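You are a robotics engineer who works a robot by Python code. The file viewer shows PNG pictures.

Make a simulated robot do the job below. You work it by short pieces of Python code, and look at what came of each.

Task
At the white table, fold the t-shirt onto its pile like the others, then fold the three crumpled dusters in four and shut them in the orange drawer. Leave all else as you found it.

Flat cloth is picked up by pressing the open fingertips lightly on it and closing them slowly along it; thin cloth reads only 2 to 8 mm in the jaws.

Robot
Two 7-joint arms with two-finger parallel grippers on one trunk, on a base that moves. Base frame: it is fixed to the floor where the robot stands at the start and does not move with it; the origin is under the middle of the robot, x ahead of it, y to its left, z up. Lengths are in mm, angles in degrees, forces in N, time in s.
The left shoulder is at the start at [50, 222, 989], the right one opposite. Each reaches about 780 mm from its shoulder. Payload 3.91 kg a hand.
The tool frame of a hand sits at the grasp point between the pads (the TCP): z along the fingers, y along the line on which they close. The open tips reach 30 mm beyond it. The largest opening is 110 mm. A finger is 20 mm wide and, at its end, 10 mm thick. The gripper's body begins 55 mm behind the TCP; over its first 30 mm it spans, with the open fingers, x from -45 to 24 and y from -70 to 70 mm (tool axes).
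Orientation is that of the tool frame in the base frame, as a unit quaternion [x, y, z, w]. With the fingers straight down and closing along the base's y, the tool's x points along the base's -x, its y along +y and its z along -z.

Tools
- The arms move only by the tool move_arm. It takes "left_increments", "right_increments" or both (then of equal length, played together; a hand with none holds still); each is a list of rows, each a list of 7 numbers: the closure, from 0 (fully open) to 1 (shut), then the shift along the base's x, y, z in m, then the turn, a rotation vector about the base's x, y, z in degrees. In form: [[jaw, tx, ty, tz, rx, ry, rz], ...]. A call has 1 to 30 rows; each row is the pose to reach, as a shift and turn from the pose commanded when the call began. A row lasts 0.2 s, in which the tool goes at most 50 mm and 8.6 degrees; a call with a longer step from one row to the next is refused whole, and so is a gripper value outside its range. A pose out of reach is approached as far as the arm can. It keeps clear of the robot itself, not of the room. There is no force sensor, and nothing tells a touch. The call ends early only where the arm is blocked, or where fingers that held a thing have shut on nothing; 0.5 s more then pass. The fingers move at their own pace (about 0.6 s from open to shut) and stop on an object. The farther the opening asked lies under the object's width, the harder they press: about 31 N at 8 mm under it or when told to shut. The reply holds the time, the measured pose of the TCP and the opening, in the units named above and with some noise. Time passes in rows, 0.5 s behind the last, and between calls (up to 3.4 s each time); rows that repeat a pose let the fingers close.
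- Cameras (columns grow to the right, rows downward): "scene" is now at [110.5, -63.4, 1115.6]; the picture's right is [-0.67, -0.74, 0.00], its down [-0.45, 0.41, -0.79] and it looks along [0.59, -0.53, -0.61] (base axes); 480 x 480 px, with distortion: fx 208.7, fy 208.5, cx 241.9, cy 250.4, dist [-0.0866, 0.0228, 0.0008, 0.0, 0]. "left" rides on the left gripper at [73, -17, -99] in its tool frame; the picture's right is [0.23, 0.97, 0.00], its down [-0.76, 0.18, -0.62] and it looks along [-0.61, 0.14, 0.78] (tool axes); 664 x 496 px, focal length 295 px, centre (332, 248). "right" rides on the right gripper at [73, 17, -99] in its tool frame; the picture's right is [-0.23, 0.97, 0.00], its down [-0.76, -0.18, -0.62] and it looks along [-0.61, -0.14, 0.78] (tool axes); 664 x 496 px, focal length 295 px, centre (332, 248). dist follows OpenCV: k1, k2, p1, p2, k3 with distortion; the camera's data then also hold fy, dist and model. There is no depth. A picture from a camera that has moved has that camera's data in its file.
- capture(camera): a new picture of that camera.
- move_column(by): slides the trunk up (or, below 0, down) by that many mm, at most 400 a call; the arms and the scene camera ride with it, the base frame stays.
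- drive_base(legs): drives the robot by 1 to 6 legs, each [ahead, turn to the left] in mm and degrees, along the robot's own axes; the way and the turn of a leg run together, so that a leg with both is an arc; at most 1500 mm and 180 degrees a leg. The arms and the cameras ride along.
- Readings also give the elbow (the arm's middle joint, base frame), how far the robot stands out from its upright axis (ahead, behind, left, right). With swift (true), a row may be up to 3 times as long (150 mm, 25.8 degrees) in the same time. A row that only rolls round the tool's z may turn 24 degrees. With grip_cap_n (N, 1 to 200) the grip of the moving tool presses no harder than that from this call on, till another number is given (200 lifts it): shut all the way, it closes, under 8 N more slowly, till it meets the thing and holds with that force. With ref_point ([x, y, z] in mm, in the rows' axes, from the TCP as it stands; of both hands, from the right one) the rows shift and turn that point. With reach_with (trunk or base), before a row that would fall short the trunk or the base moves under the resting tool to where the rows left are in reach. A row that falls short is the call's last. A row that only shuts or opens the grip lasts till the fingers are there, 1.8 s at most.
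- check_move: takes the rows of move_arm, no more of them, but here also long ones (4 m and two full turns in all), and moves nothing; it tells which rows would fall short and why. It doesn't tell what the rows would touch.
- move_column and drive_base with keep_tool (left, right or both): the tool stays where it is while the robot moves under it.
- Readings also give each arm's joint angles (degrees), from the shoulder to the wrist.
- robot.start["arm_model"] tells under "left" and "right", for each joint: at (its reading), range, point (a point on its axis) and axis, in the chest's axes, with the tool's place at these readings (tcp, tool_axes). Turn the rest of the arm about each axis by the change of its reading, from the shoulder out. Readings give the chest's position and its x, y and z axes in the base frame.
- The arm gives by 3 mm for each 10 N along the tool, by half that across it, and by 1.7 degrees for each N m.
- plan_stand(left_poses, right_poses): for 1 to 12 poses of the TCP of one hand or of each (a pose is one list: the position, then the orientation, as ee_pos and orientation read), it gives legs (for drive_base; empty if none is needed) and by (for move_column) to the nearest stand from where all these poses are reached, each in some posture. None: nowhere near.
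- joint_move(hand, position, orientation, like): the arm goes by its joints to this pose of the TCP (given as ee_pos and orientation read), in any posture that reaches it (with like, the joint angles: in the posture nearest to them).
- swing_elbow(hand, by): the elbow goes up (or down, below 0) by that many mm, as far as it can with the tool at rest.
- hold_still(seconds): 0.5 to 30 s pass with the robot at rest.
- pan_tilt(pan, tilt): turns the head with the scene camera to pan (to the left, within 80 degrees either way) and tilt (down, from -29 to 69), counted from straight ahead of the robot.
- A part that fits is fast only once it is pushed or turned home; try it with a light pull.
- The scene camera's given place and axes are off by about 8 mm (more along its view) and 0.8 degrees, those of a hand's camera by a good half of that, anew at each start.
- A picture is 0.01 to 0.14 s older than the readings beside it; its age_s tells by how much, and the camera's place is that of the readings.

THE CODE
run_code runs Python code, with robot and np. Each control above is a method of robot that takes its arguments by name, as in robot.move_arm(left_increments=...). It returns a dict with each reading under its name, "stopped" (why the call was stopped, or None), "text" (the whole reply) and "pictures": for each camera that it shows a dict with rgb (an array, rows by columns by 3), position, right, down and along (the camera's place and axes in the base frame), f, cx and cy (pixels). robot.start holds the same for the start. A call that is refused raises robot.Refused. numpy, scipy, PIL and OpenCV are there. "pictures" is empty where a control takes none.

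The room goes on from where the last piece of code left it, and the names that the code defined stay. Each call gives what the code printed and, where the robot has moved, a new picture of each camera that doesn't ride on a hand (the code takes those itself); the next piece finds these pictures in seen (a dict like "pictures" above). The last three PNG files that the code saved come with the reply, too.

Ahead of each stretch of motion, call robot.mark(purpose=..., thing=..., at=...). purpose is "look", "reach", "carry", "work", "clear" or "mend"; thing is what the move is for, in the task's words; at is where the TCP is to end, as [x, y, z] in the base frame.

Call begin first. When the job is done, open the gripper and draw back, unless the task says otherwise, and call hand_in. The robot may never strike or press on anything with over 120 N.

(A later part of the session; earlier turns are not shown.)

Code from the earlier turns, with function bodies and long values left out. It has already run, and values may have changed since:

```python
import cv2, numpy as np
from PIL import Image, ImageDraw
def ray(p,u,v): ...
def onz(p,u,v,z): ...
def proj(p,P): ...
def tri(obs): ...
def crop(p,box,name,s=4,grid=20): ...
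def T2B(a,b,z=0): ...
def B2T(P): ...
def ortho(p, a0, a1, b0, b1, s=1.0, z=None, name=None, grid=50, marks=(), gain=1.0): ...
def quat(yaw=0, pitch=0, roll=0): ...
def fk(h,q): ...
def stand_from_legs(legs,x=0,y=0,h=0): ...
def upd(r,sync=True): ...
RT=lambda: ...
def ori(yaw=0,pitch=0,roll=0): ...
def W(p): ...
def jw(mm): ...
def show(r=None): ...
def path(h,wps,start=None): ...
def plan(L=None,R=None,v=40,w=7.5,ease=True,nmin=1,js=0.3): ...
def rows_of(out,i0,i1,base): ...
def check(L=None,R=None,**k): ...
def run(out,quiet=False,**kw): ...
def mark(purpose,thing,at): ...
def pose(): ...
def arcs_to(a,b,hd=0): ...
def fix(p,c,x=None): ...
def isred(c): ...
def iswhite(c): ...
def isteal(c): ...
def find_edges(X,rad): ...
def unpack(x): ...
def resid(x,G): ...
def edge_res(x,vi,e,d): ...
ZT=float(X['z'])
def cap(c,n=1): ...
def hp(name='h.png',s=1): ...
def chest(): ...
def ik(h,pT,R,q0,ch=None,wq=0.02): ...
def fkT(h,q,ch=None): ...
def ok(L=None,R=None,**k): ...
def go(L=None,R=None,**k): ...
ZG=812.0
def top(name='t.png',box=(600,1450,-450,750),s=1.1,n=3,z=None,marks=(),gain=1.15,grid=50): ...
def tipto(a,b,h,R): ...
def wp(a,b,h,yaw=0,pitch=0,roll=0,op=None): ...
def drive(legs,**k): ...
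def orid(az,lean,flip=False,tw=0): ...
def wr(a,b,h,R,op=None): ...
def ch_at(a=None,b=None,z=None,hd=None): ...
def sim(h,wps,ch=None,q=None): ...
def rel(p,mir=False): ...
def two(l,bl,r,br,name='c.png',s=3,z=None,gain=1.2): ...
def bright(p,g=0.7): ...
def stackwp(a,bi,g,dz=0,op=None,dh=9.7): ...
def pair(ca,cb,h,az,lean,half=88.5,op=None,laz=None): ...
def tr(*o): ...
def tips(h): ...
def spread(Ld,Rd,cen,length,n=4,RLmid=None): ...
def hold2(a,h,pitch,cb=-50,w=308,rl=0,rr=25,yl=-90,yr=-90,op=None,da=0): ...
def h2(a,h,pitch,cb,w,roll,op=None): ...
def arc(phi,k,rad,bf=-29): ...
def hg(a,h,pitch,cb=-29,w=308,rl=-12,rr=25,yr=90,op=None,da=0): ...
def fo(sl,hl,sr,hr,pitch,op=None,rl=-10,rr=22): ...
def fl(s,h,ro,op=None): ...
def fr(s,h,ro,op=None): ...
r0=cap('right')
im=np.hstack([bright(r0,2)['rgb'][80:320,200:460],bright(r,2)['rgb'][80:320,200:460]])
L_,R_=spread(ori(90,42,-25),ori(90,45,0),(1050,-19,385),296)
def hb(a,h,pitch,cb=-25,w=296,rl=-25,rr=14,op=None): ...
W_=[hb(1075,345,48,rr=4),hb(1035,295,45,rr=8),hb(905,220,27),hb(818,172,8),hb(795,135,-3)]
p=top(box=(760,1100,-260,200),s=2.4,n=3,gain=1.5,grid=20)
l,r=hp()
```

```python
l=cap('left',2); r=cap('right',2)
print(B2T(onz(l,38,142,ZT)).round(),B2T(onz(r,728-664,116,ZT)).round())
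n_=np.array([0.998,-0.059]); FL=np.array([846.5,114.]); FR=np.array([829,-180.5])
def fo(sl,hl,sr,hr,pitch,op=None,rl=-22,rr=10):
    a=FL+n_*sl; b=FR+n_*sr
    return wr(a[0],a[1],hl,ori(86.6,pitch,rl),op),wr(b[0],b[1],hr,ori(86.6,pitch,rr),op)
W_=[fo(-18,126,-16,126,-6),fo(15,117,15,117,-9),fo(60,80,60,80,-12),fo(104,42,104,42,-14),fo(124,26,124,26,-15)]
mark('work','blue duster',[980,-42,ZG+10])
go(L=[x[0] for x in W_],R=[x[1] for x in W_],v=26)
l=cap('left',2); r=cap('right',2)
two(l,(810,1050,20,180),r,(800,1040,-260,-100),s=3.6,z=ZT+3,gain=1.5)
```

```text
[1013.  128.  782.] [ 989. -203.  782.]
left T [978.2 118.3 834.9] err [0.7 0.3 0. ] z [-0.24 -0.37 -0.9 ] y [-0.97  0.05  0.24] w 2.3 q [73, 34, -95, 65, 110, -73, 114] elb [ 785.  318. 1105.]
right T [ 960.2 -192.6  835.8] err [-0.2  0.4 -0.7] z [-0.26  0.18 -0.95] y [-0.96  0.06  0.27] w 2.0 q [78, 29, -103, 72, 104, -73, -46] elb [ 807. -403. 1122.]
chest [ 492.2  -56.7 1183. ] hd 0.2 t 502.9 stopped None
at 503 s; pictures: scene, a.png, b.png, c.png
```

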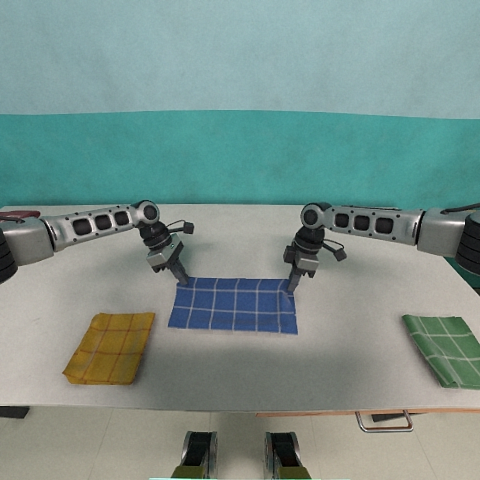

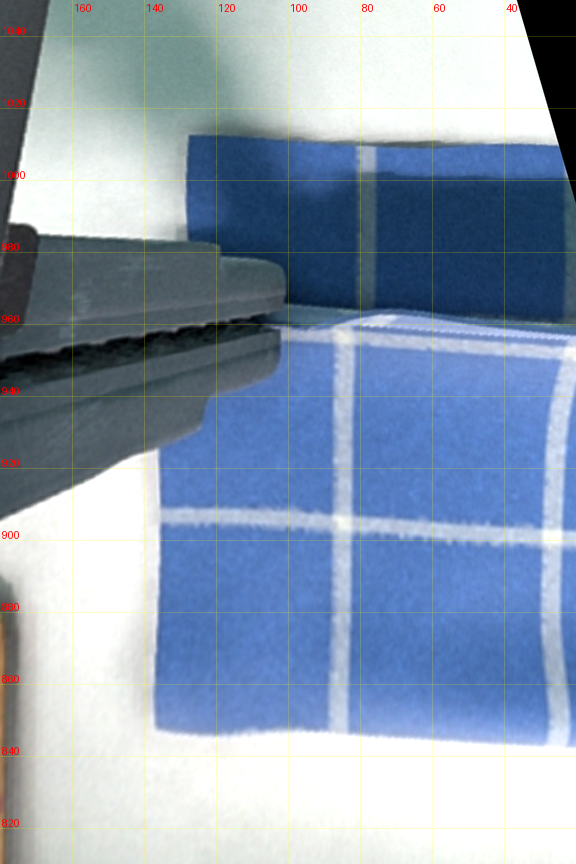

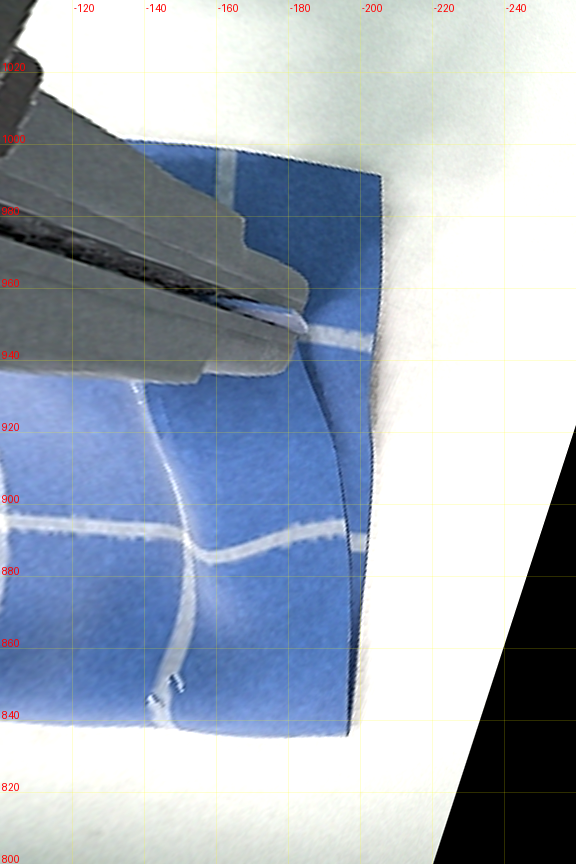

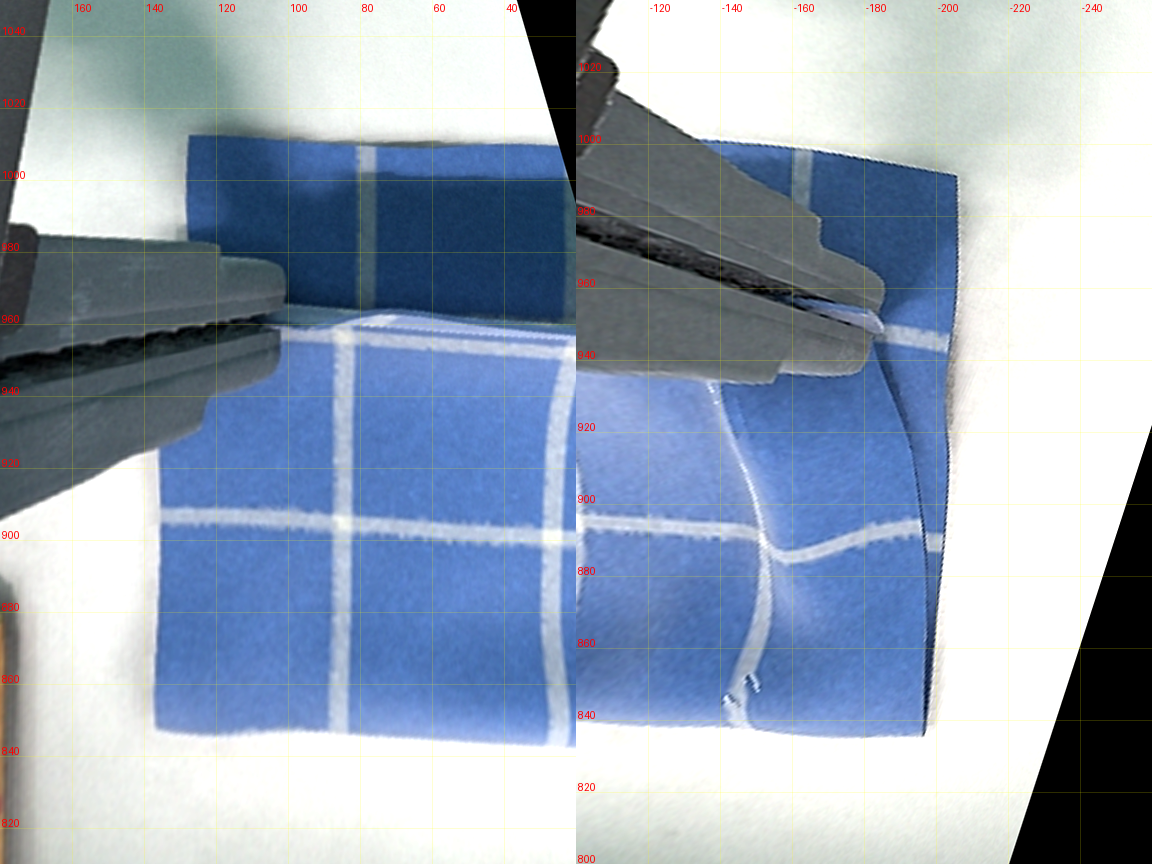

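```python
FL=FL+[0,-4]; FR=FR+[0,-5]
W_=[fo(143,10,145,10,-15,rr=0)]
go(L=[x[0] for x in W_],R=[x[1] for x in W_],v=14,ease=False,quiet=True)
mark('clear','blue duster',[1005,-45,ZG+60])
W_=[fo(155,14,157,14,-10,30,rr=0),fo(170,21,172,21,-6,34,rl=-18,rr=0),fo(172,55,172,55,-2,36,rl=-12,rr=0)]
go(L=[x[0] for x in W_],R=[x[1] for x in W_],v=[14,14,25],js=0.16)
```

```text
left T [1019.2  107.4  866.5] err [0.  1.3 0.2] z [-0.04 -0.2  -0.98] y [-1.    0.06  0.03] w 35.5 q [81, 31, -100, 70, 98, -68, 123] elb [ 801.  304. 1137.]
right T [1001.6 -196.2  867.5] err [-0.1 -0.5  0.5] z [-0.04 -0.   -1.  ] y [-1.    0.06  0.04] w 34.7 q [86, 26, -108, 75, 93, -71, -38] elb [ 818. -389. 1156.]
chest [ 492.1  -56.6 1183.7] hd 0.2 t 505.6 stopped None
at 506 s; pictures: scene
```

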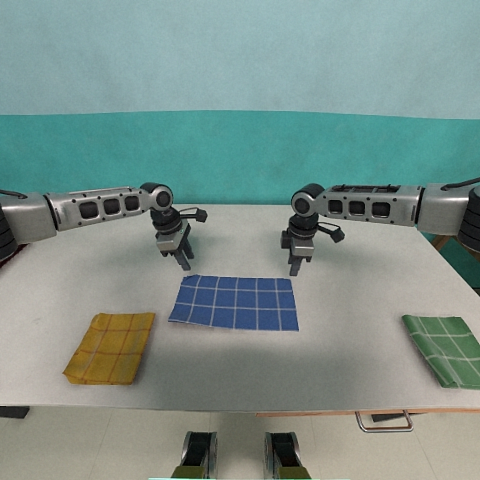

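```python
l=cap('left',2); r=cap('right',2)
two(l,(810,1050,20,180),r,(800,1040,-260,-100),s=3.6,z=ZT+2,gain=1.5)
p=top(box=(780,1060,-260,200),s=2.5,n=3,gain=1.5,grid=20)
```

```text
at 506 s; pictures: b.png, c.png, t.png
```

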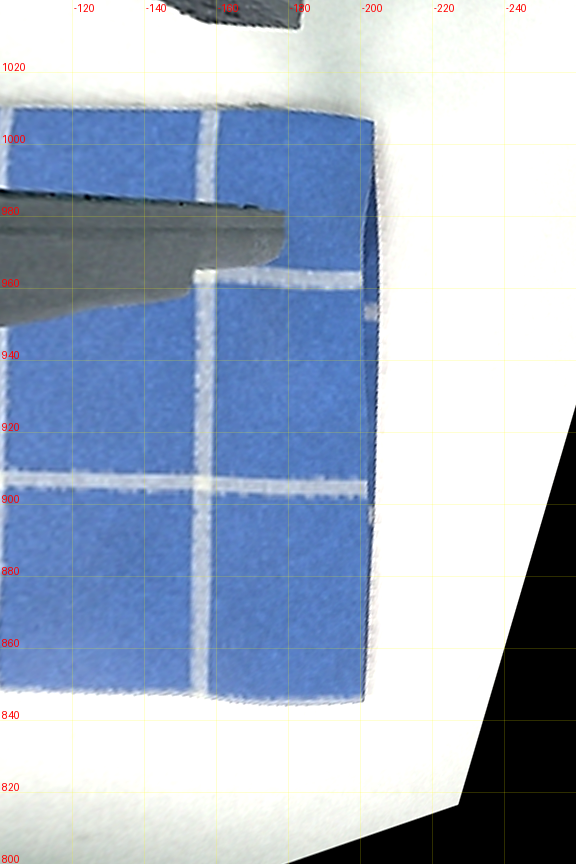

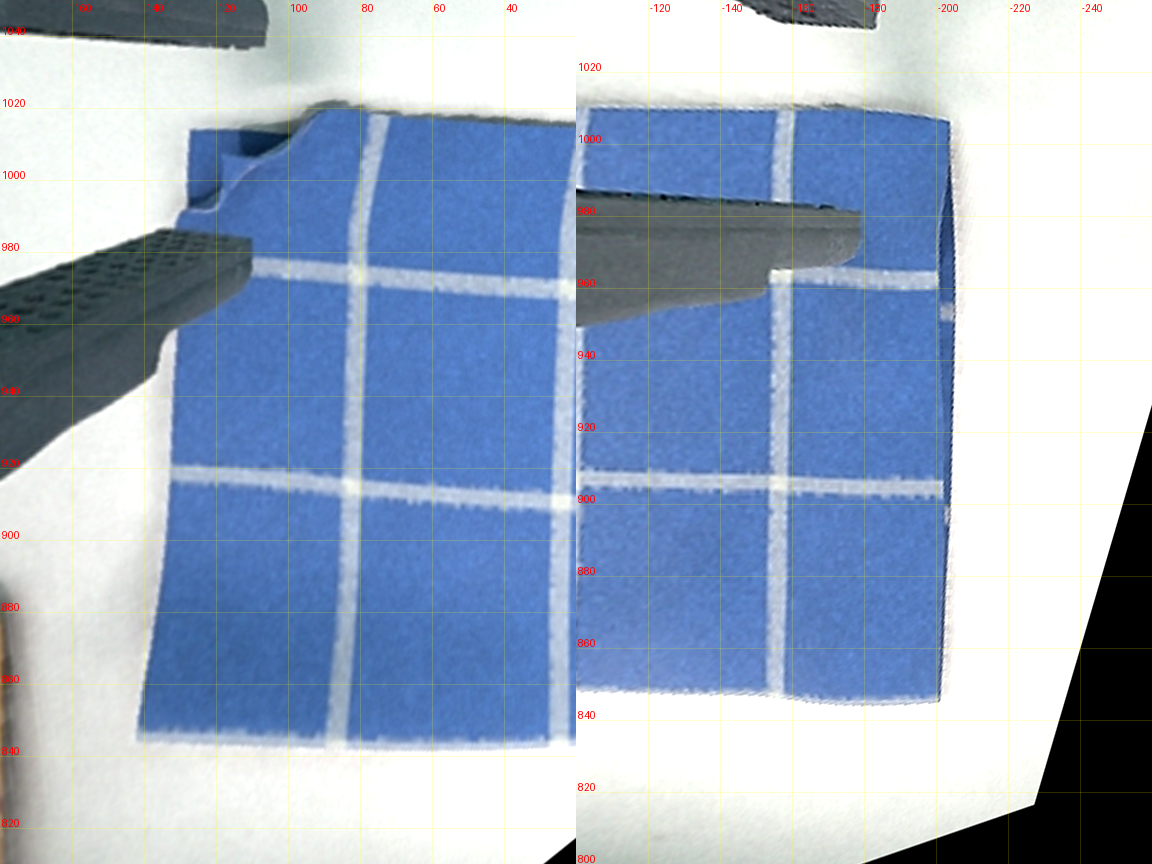

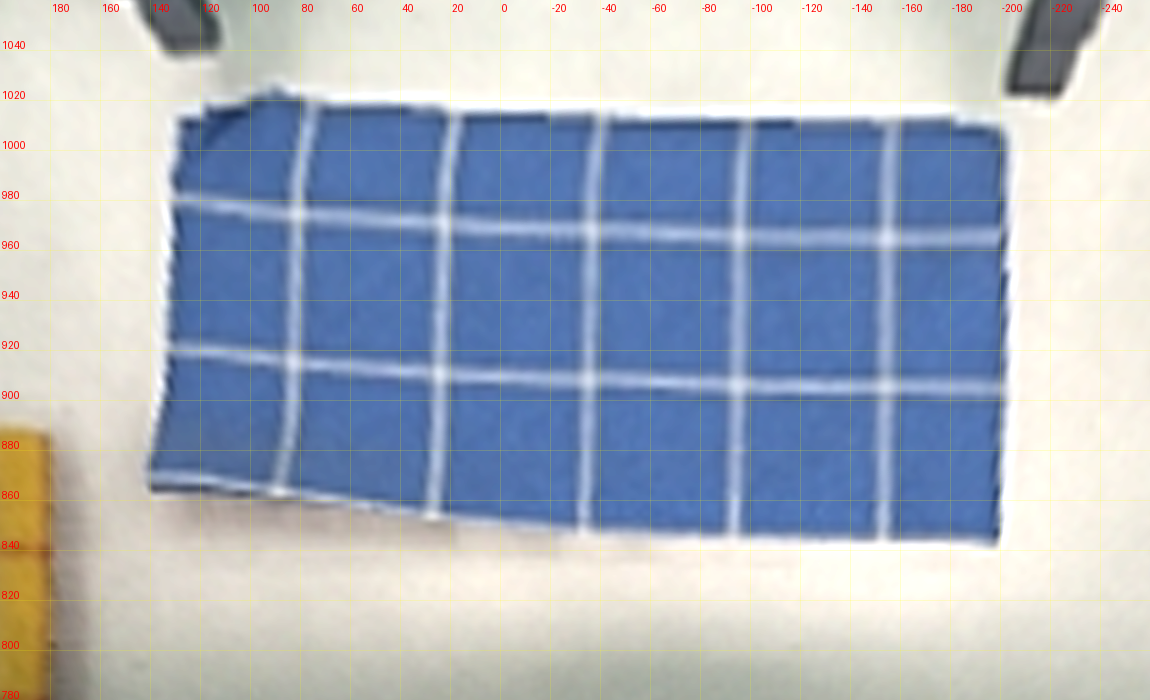

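```python
ch=ch_at(z=1104)
sim('right',[wp(989,-181,-6,180,0,2),wp(995,-35,110,180,5,0),wp(1003,84,11,178,10,0),wp(1003,84,11,178,10,5),wp(1003,110,11,178,10,14)],ch=ch,q=[86,26,-108,75,93,-71,-128])
mark('reach','blue duster',[922,-181,ZG+30])
Lw=[wp(960,30,85,55,0,-6,38),wp(870,-120,108,10,1,0,42),wp(855,-181,110,0,2,1,44)]
Rw=[wp(998,-192,75,118,0,0,42),wp(992,-184,102,165,0,1,50),wp(989,-181,110,179,0,2,53)]
go(Lw,Rw,v=42,w=8.3,quiet=True)
upd(robot.move_column(by=-80)); show()
l=cap('left',2); r=cap('right',2)
two(l,(810,930,-250,-130),r,(910,1030,-250,-130),s=5,z=ZT+2,gain=1.4)
```

```text
right [ 989. -182.  806.] [  88   28 -107   82   92  -70 -126] err 0.0 elb [ 815. -400. 1087.] wr [ 989. -189.  996.]
right [992. -35. 922.] [  98    6 -101   72   97  -81 -114] err 0.0 elb [ 838. -287. 1144.] wr [ 976.  -35. 1111.]
right [998.  84. 823.] [  85  -21 -108   40   90  -72 -115] err 0.0 elb [ 811. -152. 1074.] wr [ 965.   84. 1010.]
right [998.  81. 822.] [  85  -16 -106   47   90  -67 -113] err 0.0 elb [ 822. -177. 1076.] wr [ 965.   65. 1009.]
right [998. 103. 822.] [  83  -14 -103   49   90  -60 -114] err 0.0 elb [ 824. -187. 1067.] wr [ 966.   57. 1003.]
left T [ 854.  -180.3  842.9] err [0. 0. 0.] z [ 0.04  0.02 -1.  ] y [-0.    1.    0.02] w 44.5 q [90, -10, -103, 82, 89, -78, 92] elb [ 831.   97. 1097.]
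right T [ 989.3 -182.7  842.7] err [0. 0. 0.] z [ 0.    0.03 -1.  ] y [-0.02 -1.   -0.03] w 52.6 q [91, 29, -105, 84, 93, -74, -124] elb [ 812. -407. 1103.]
chest [ 491.9  -56.5 1103.3] hd 0.2 t 510.3 stopped None
at 510 s; pictures: scene, a.png, b.png, c.png
```

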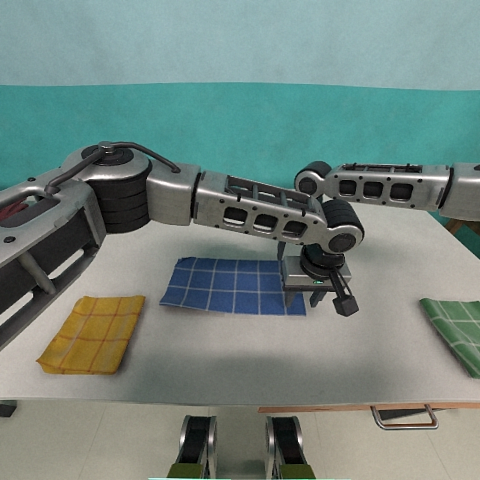

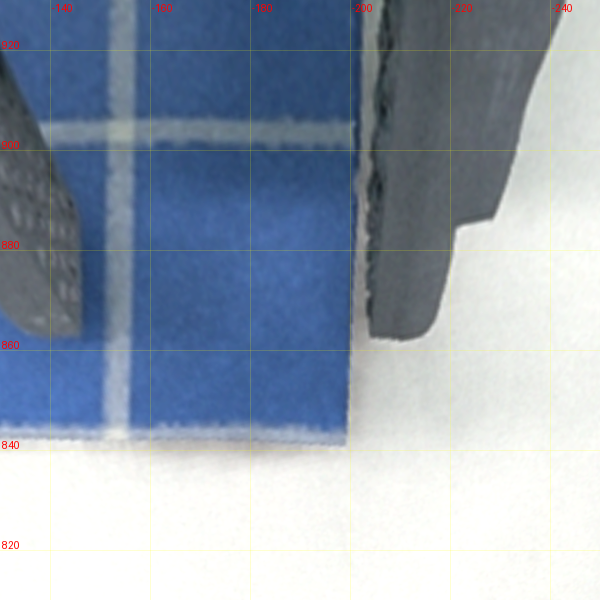

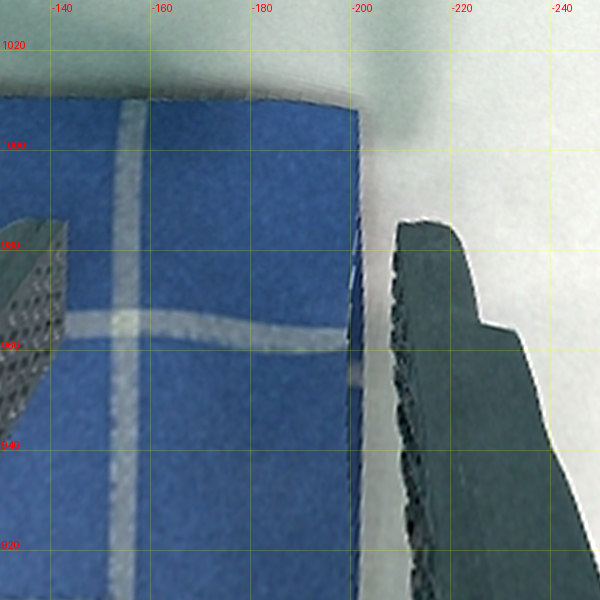

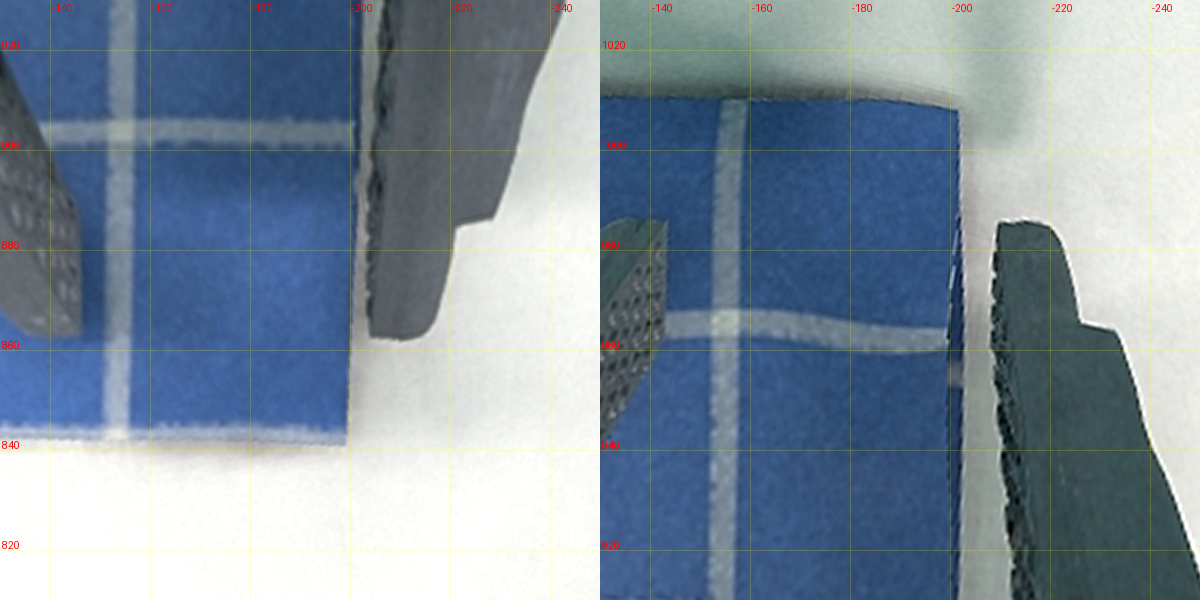

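```python
show()
```

```text
left T [ 854.  -180.3  842.9] err [0. 0. 0.] z [ 0.04  0.02 -1.  ] y [-0.    1.    0.02] w 44.5 q [90, -10, -103, 82, 89, -78, 92] elb [ 831.   97. 1097.]
right T [ 989.3 -182.7  842.7] err [0. 0. 0.] z [ 0.    0.03 -1.  ] y [-0.02 -1.   -0.03] w 52.6 q [91, 29, -105, 84, 93, -74, -124] elb [ 812. -407. 1103.]
chest [ 491.9  -56.5 1103.3] hd 0.2 t 510.3 stopped None
at 510 s; pictures: none, as the robot has not moved
```

```python
l,r=hp()
p=top(box=(640,1100,-700,400),s=1.3)
two(l,(800,920,-260,-120),r,(930,1050,-260,-120),s=4,z=ZT+2)
```

```text
at 510 s; pictures: a.png, b.png, c.png
```

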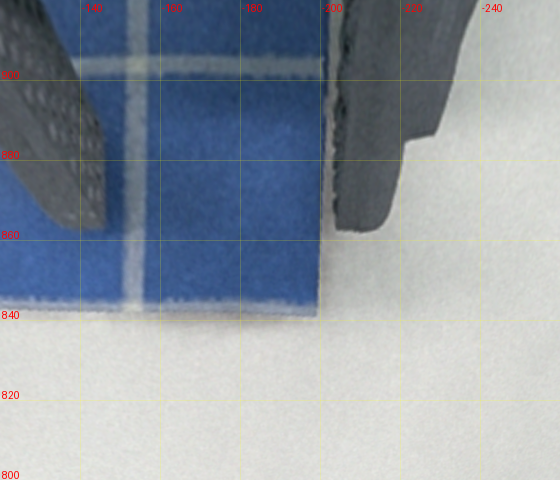

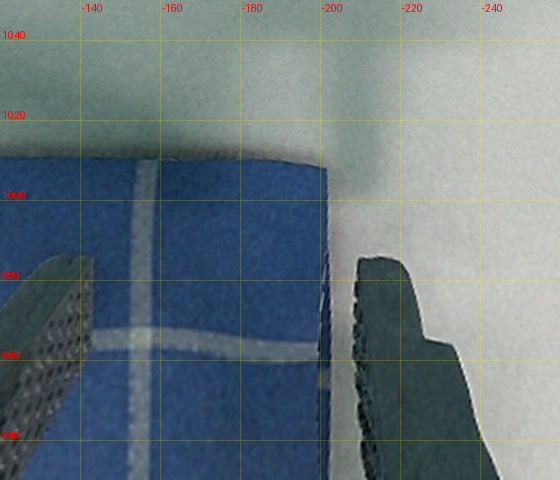

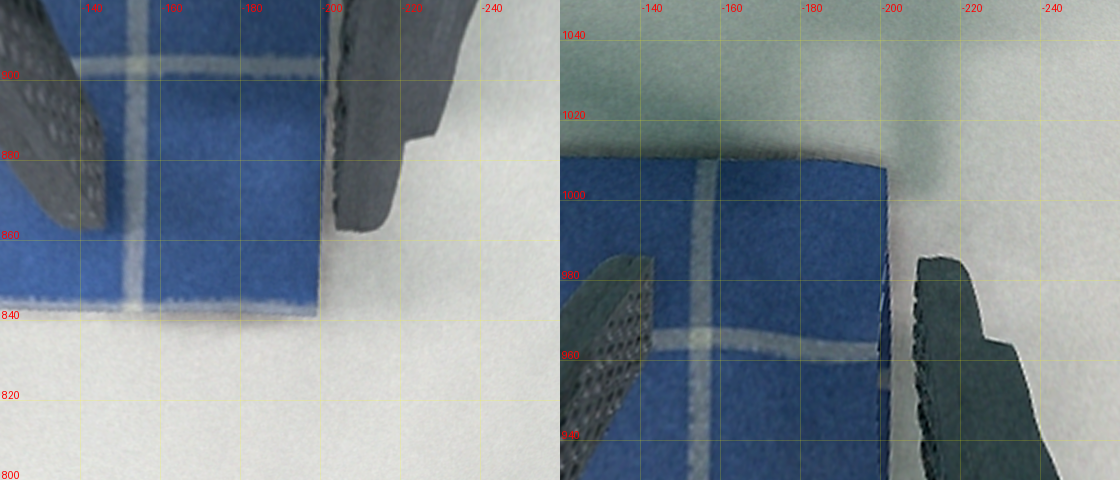

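View /tmp/a.png

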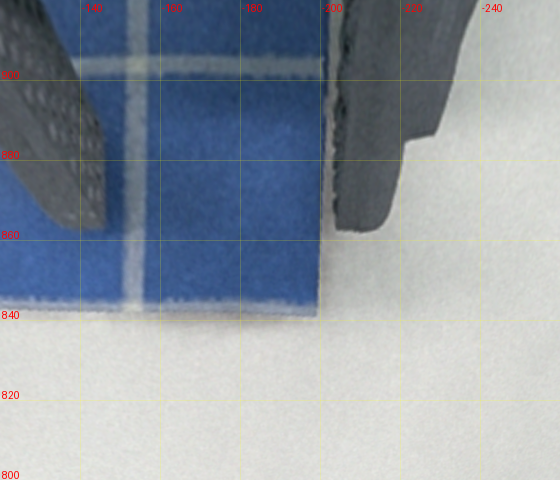

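```python
l,r=hp()
p=top(box=(640,1100,-700,400),s=1.3)
```

```text
at 510 s; pictures: h.png, t.png
```

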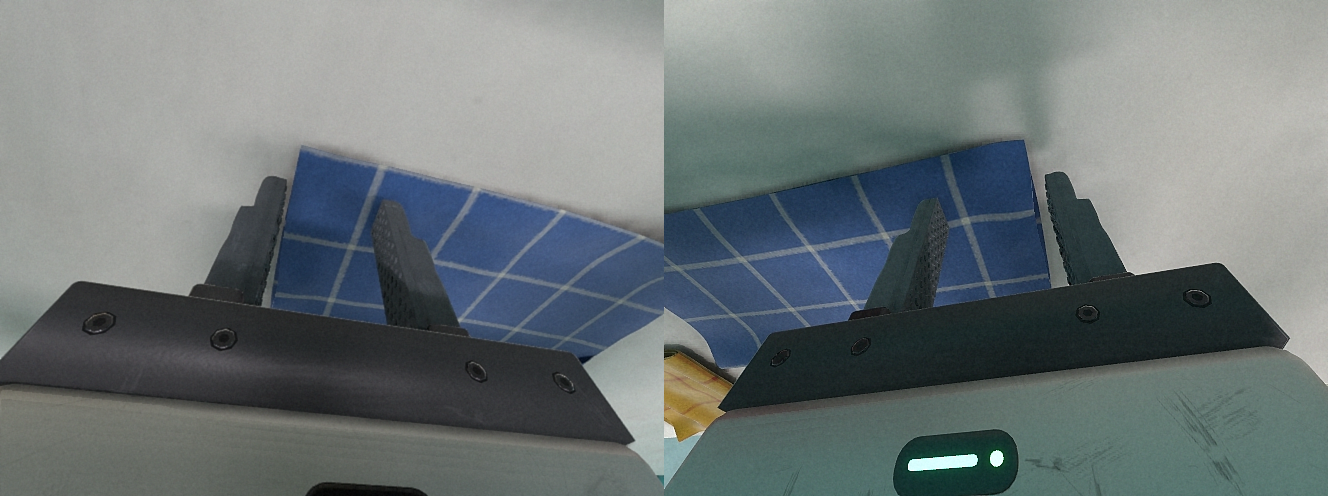

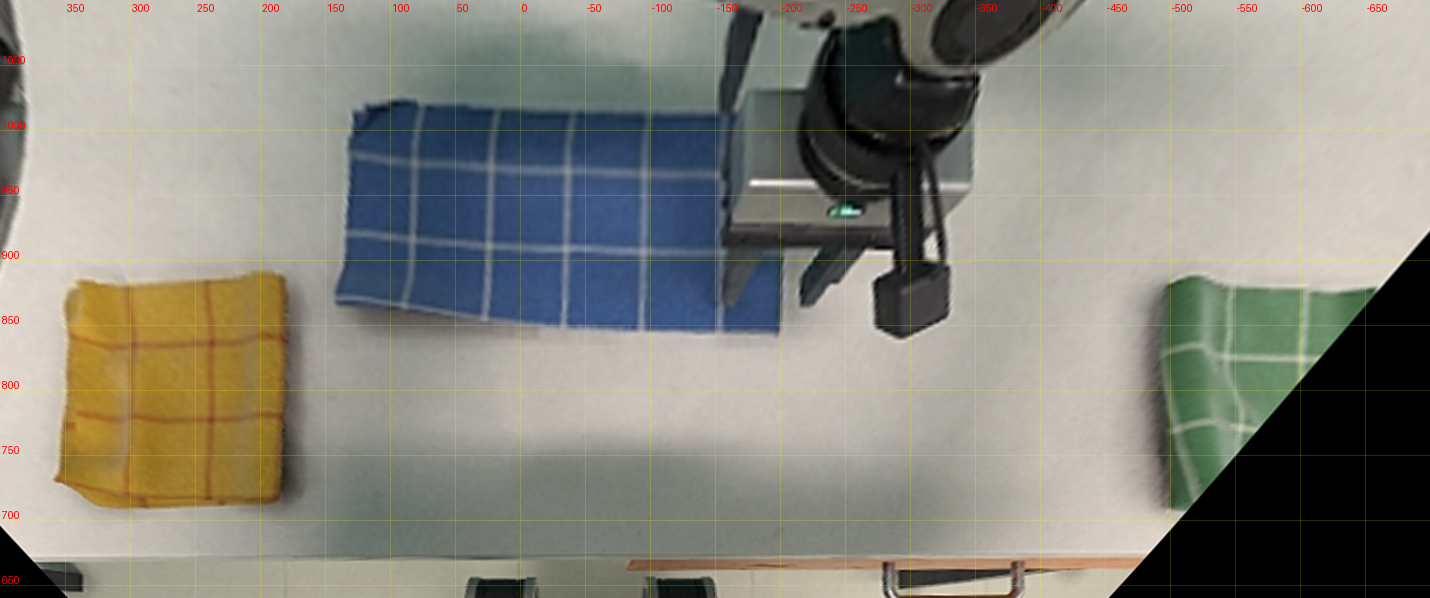

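```python
mark('reach','blue duster',[851,-180,ZG])
go([wp(851,-180,8,0,1,1,44),wp(851,-180,-3.5,0,1,1,44)],[wp(990,-179,8,179,0,2,53),wp(990,-179,-6,179,0,2,53)],v=[25,10],ease=False)
mark('work','blue duster',[851,-158,ZG])
go([wp(851,-169,-3.5,0,1,3.6,22),wp(851,-158.5,-3.2,0,1,7,0)],[wp(990,-163.5,-5.5,179,0,3.6,22),wp(990,-153,-4,179,0,7,0)],js=0.05,ease=False)
l,r=hp()
```

```text
left T [ 850.8 -180.4  811.1] err [0.3 0.1 2.6] z [ 0.02  0.02 -1.  ] y [-0.    1.    0.02] w 44.9 q [86, -10, -105, 79, 87, -76, 91] elb [ 829.   94. 1076.]
right T [ 990.6 -179.3  810.7] err [0.6 0.7 4.7] z [-0.    0.04 -1.  ] y [-0.01 -1.   -0.04] w 52.6 q [87, 28, -105, 81, 91, -71, -125] elb [ 815. -399. 1084.]
chest [ 490.8  -56.4 1103.6] hd 0.2 t 511.5 stopped None
left T [ 851.1 -162.7  811.2] err [ 0.6 -0.5  2.6] z [ 0.02  0.12 -0.99] y [-0.    0.99  0.12] w 2.3 q [86, -11, -106, 79, 88, -81, 91] elb [ 829.   92. 1080.]
right T [ 990.5 -155.9  811.3] err [0.5 0.8 3.5] z [-0.    0.13 -0.99] y [-0.02 -0.99 -0.13] w 5.9 q [86, 27, -104, 81, 93, -68, -126] elb [ 816. -396. 1079.]
chest [ 491.2  -56.3 1104.3] hd 0.2 t 514.5 stopped None
at 514 s; pictures: scene, h.png
```

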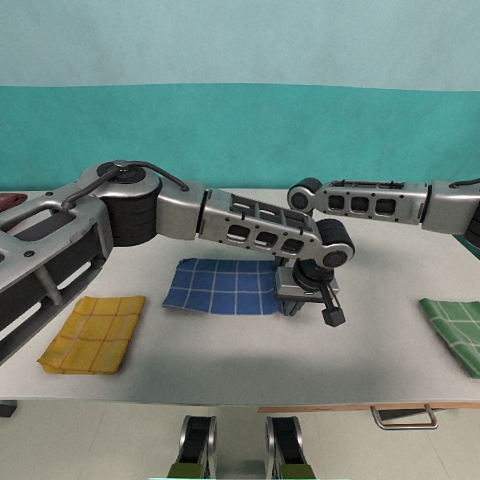

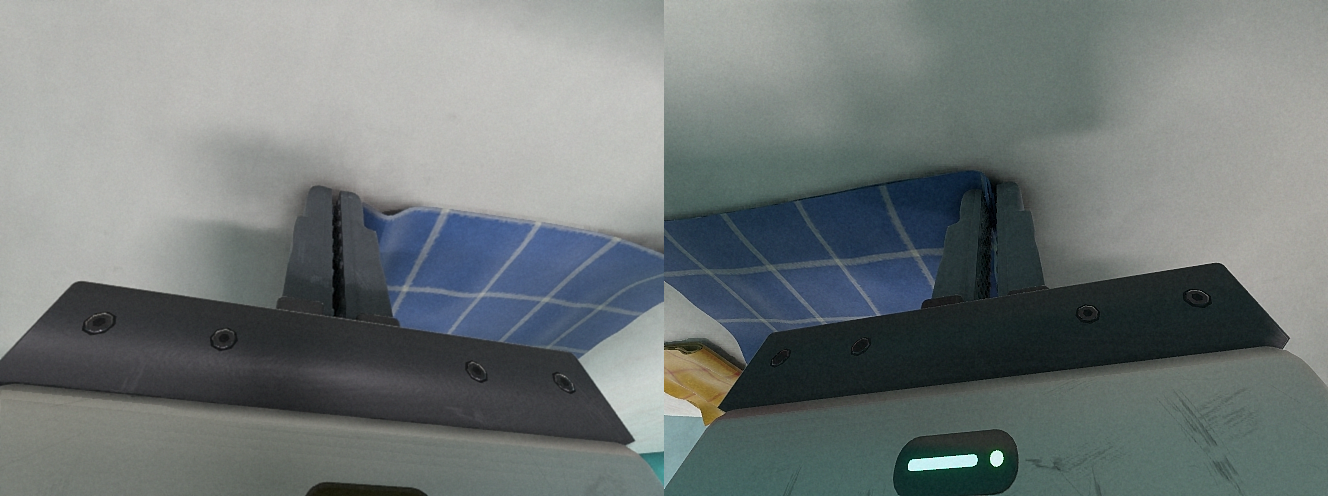

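```python
l=cap('left',3);r=cap('right',3)
crop(l,(250,140,480,340),'a.png',4); crop(r,(220,130,420,330),'b.png',4)
p=cap('scene',4); crop(p,(230,240,370,340),'s.png',7)
```

```text
at 514 s; pictures: a.png, b.png, s.png
```

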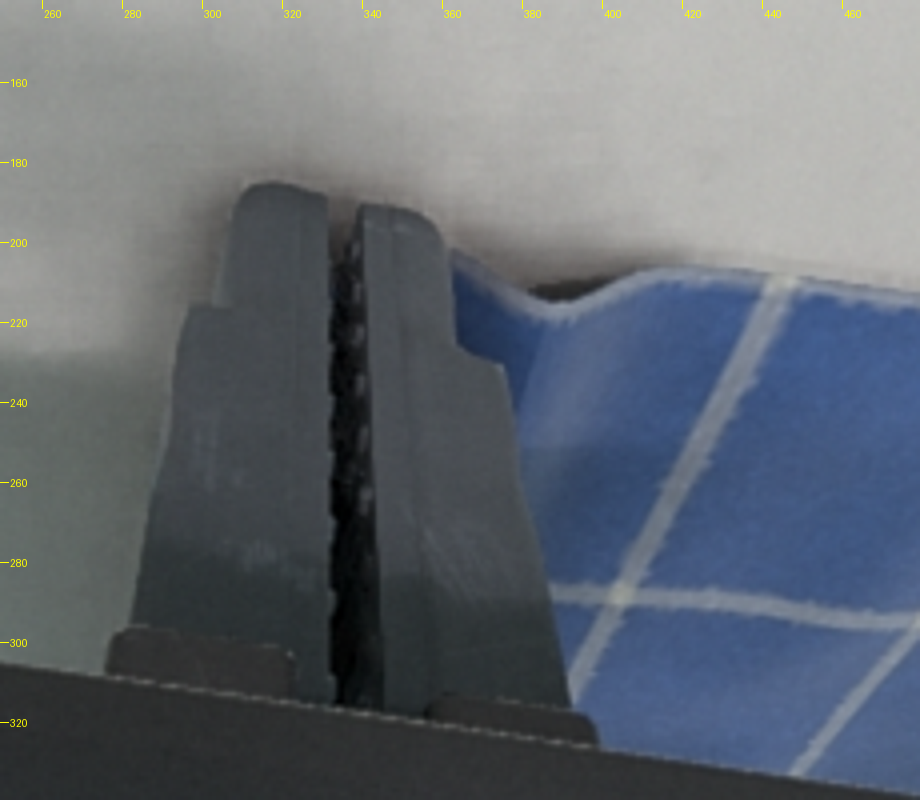

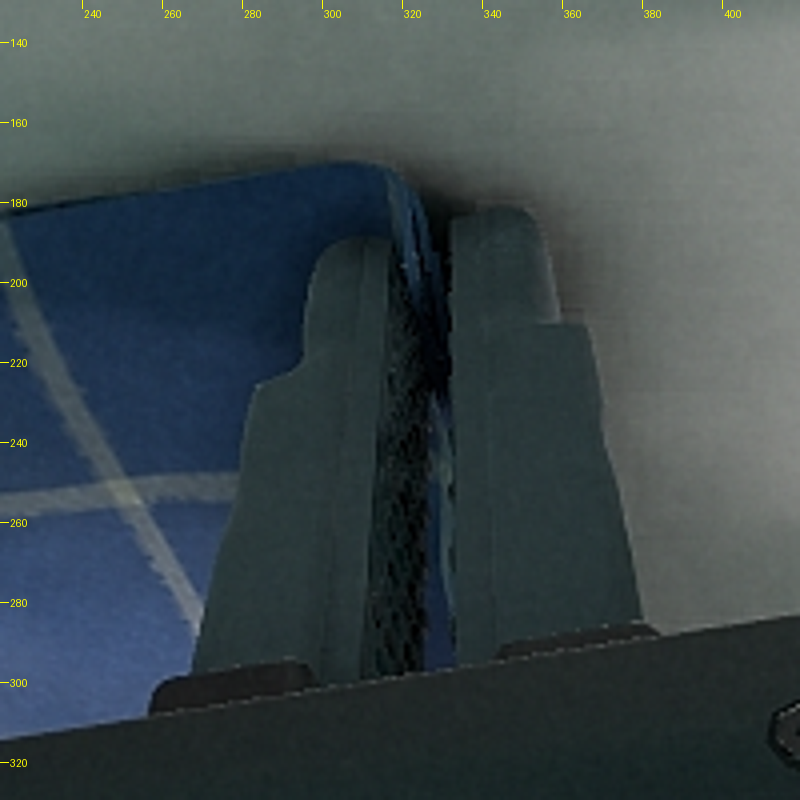

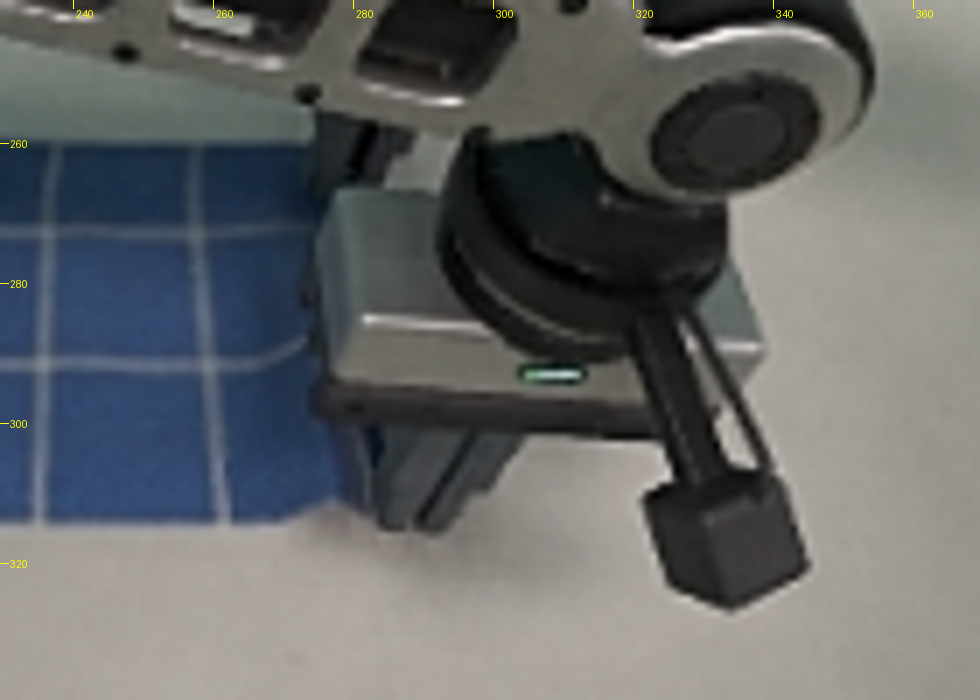

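```python
mark('work','blue duster',[853,-140,ZG+45])
go([wp(851,-156,10,0,1,6,0),wp(852,-142,45,0,1,0,0)],[wp(990,-151,10,179,0,6,0),wp(991,-139,45,179,0,0,0)],v=[12,25],ease=False)
l,r=hp()
p=cap('scene',4); crop(p,(150,220,370,340),'s.png',5)
```

```text
left T [ 851.4 -142.   857. ] err [-0.1 -0.   0. ] z [ 0.02 -0.   -1.  ] y [ 0.  1. -0.] w 2.3 q [90, -1, -101, 91, 89, -79, 92] elb [ 838.  142. 1102.]
right T [ 990.5 -139.1  856.5] err [-0.5 -0.1 -0.5] z [-0.  0. -1.] y [-0.02 -1.   -0.  ] w 5.9 q [91, 22, -103, 81, 94, -78, -120] elb [ 827. -370. 1107.]
chest [ 492.1  -56.7 1104.4] hd 0.2 t 515.7 stopped None
at 516 s; pictures: scene, h.png, s.png
```

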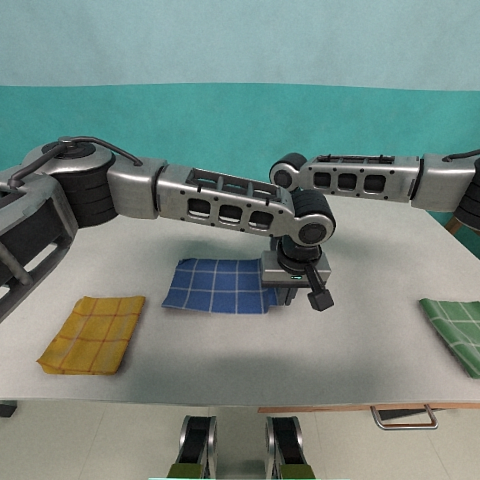

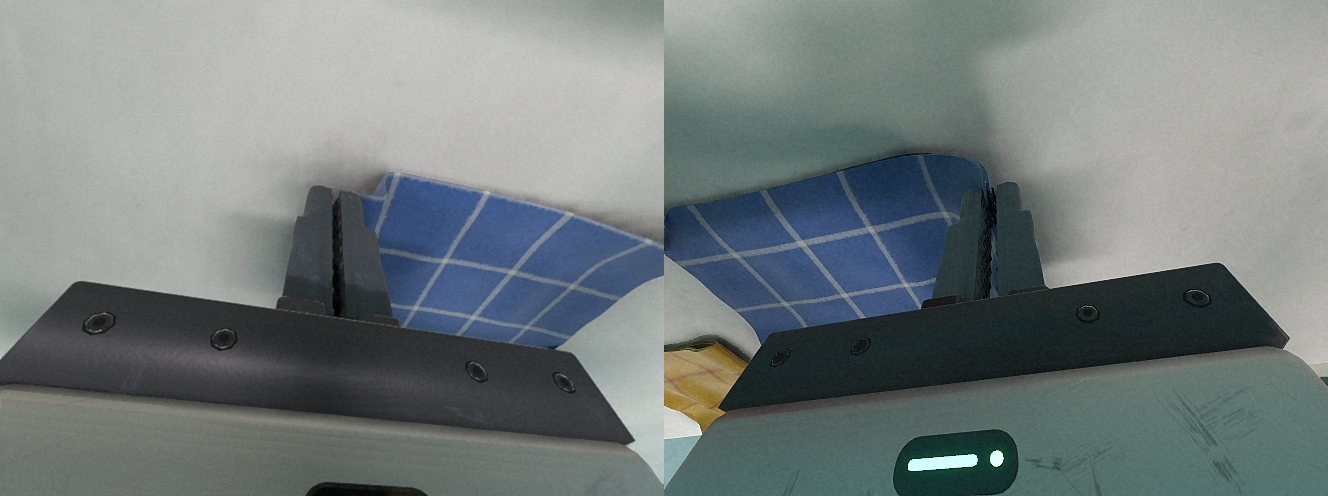

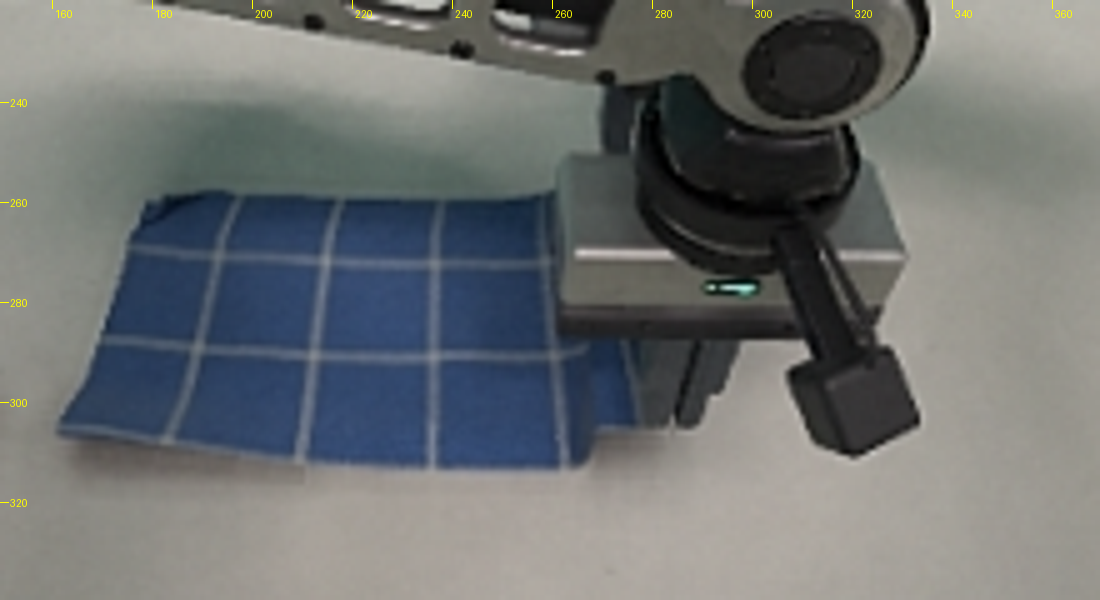

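```python
l=cap('left',3);r=cap('right',3)
crop(l,(280,140,480,340),'a.png',5); crop(r,(170,120,390,330),'b.png',4)
p=cap('scene',6); crop(p,(240,270,320,325),'s.png',12)
```

```text
at 516 s; pictures: a.png, b.png, s.png
```

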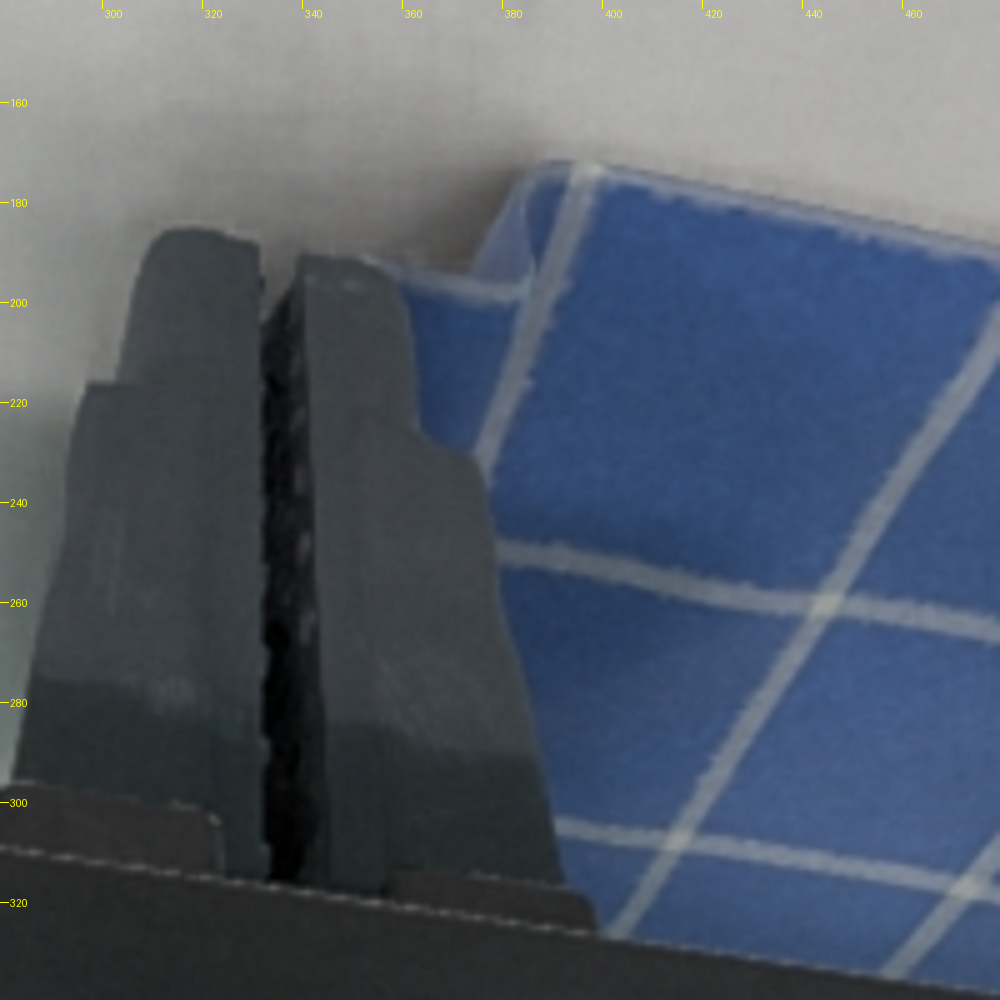

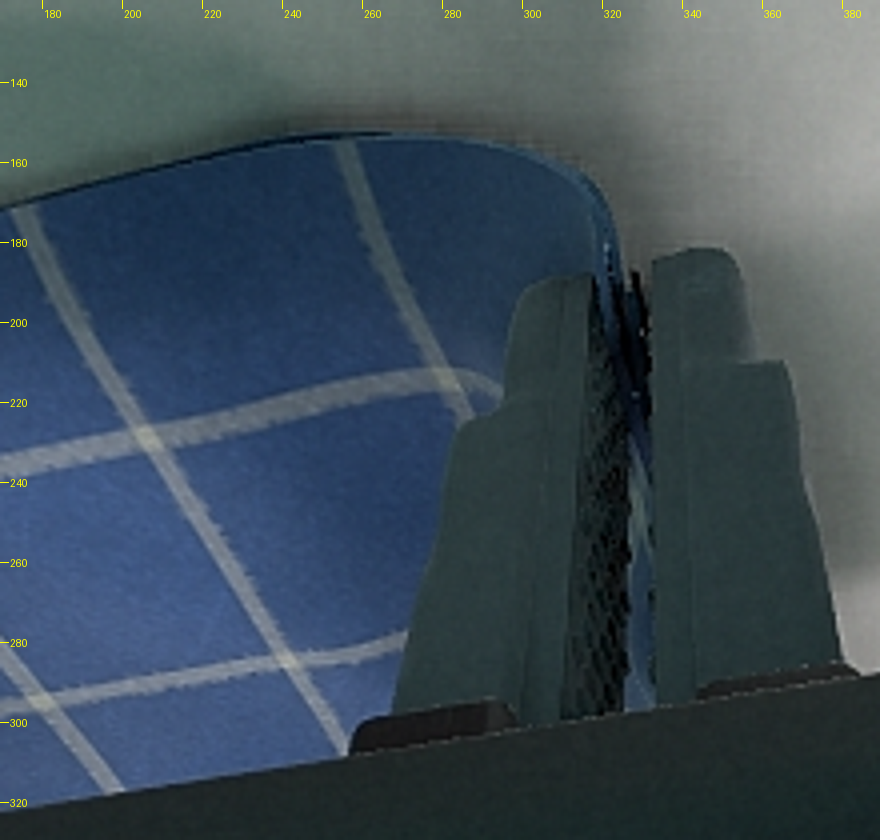

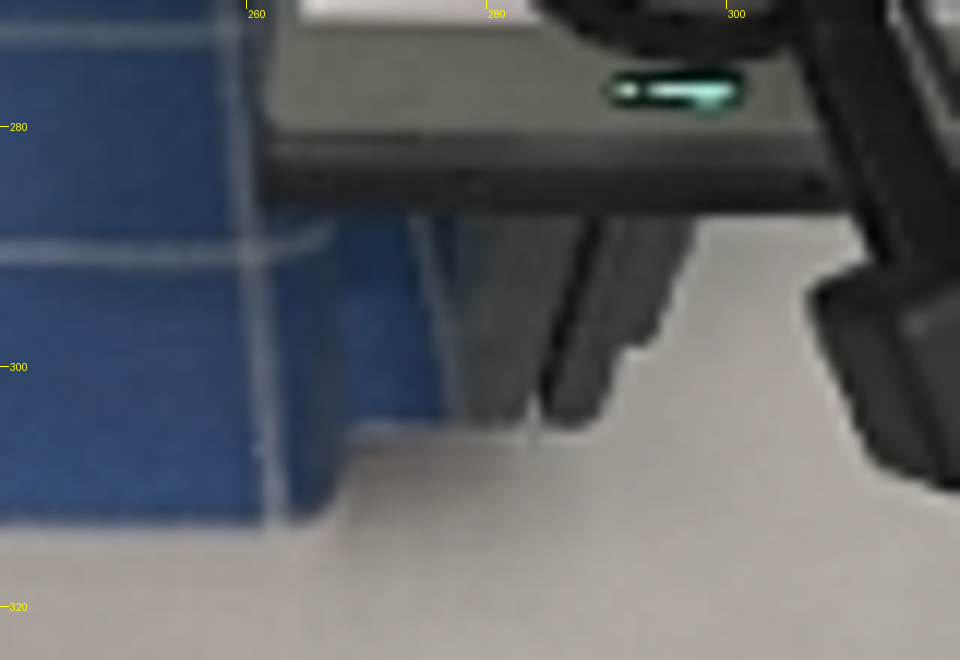

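```python
Lw=[wp(854,-110,72,0,1,-3,0),wp(856,-73,94,0,1,-6,0),wp(857,-35,110,0,1,-9,0),wp(859,13,80,0,1,-14,0),wp(861,55,47,0,1,-18,0),wp(862,82,27,0,1,-21,0)]
Rw=[wp(992,-103,70,179,2,0,0),wp(994,-67,90,179,4,0,0),wp(996,-35,106,179,6,1,0),wp(999,3,85,179,8,2,0),wp(1001,41,52,179,10,3,0),wp(1002,64,30,179,10,3,0)]
sim('right',Rw+[wp(1003,84,11,179,10,3,0)]); sim('left',Lw+[wp(863,105,10,0,1,-22,0)])
ok(Lw+[wp(863,105,10,0,1,-22,0)],Rw+[wp(1003,84,11,179,10,3,0)],v=22)
mark('work','blue duster',[862,82,ZG+27])
go(Lw,Rw,v=22)
l,r=hp()
```

```text
right [ 991. -103.  882.] [  94   17 -102   79   94  -79 -117] err 0.0 elb [ 833. -344. 1120.] wr [ 984. -103. 1072.]
right [992. -67. 902.] [  96   11 -101   76   94  -80 -114] err 0.0 elb [ 838. -316. 1129.] wr [ 979.  -67. 1091.]
right [993. -36. 918.] [  97    7 -100   74   94  -80 -112] err 0.0 elb [ 839. -293. 1136.] wr [ 973.  -39. 1107.]
right [995.   2. 897.] [  94    0 -101   69   91  -77 -111] err 0.0 elb [ 840. -260. 1123.] wr [ 968.   -5. 1085.]
right [996.  39. 864.] [  91   -7 -103   62   88  -73 -110] err 0.0 elb [ 836. -225. 1103.] wr [ 963.   29. 1050.]
right [997.  62. 842.] [  87  -12 -104   53   88  -71 -112] err 0.0 elb [ 829. -196. 1086.] wr [ 964.   52. 1028.]
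right [998.  82. 823.] [  84  -18 -104   45   87  -70 -114] err 0.0 elb [ 818. -168. 1071.] wr [ 965.   72. 1009.]
left [ 853. -108.  884.] [ 93   8 -98 100  90 -79  92] err 0.0 elb [ 839.  187. 1115.] wr [ 850.  -98. 1074.]
left [855. -70. 906.] [ 94  17 -96 108  91 -78  90] err 0.0 elb [ 831.  236. 1124.] wr [ 852.  -50. 1095.]
left [856. -30. 922.] [ 95  27 -94 114  93 -77  86] err 0.0 elb [ 814.  285. 1127.] wr [ 853.   -1. 1109.]
left [858.  20. 891.] [ 90  40 -96 119  89 -71  78] err 0.0 elb [ 781.  344. 1104.] wr [ 855.   66. 1075.]
left [861.  64. 858.] [ 86  51 -99 120  87 -64  69] err 0.0 elb [ 744.  384. 1086.] wr [ 857.  123. 1038.]
left [862.  93. 837.] [  82   57 -100  120   88  -59   60] err 0.0 elb [ 717.  405. 1077.] wr [ 858.  161. 1014.]
left [863. 116. 820.] [  80   61 -100  118   89  -57   54] err 0.0 elb [ 700.  416. 1073.] wr [859. 187. 996.]
left T [862.3  93.1 836.8] err [ 0.8  0.4 -0.2] z [ 0.02 -0.36 -0.93] y [ 0.01  0.93 -0.36] w 2.3 q [82, 57, -100, 119, 88, -59, 60] elb [ 718.  405. 1077.]
right T [996.9  62.3 841. ] err [ 0.1 -0.1 -0.5] z [ 0.17  0.05 -0.98] y [-0.   -1.   -0.05] w 5.9 q [87, -12, -104, 53, 88, -71, -112] elb [ 829. -196. 1086.]
chest [ 492.1  -56.6 1104.2] hd 0.2 t 519.0 stopped None
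at 519 s; pictures: scene, h.png
```

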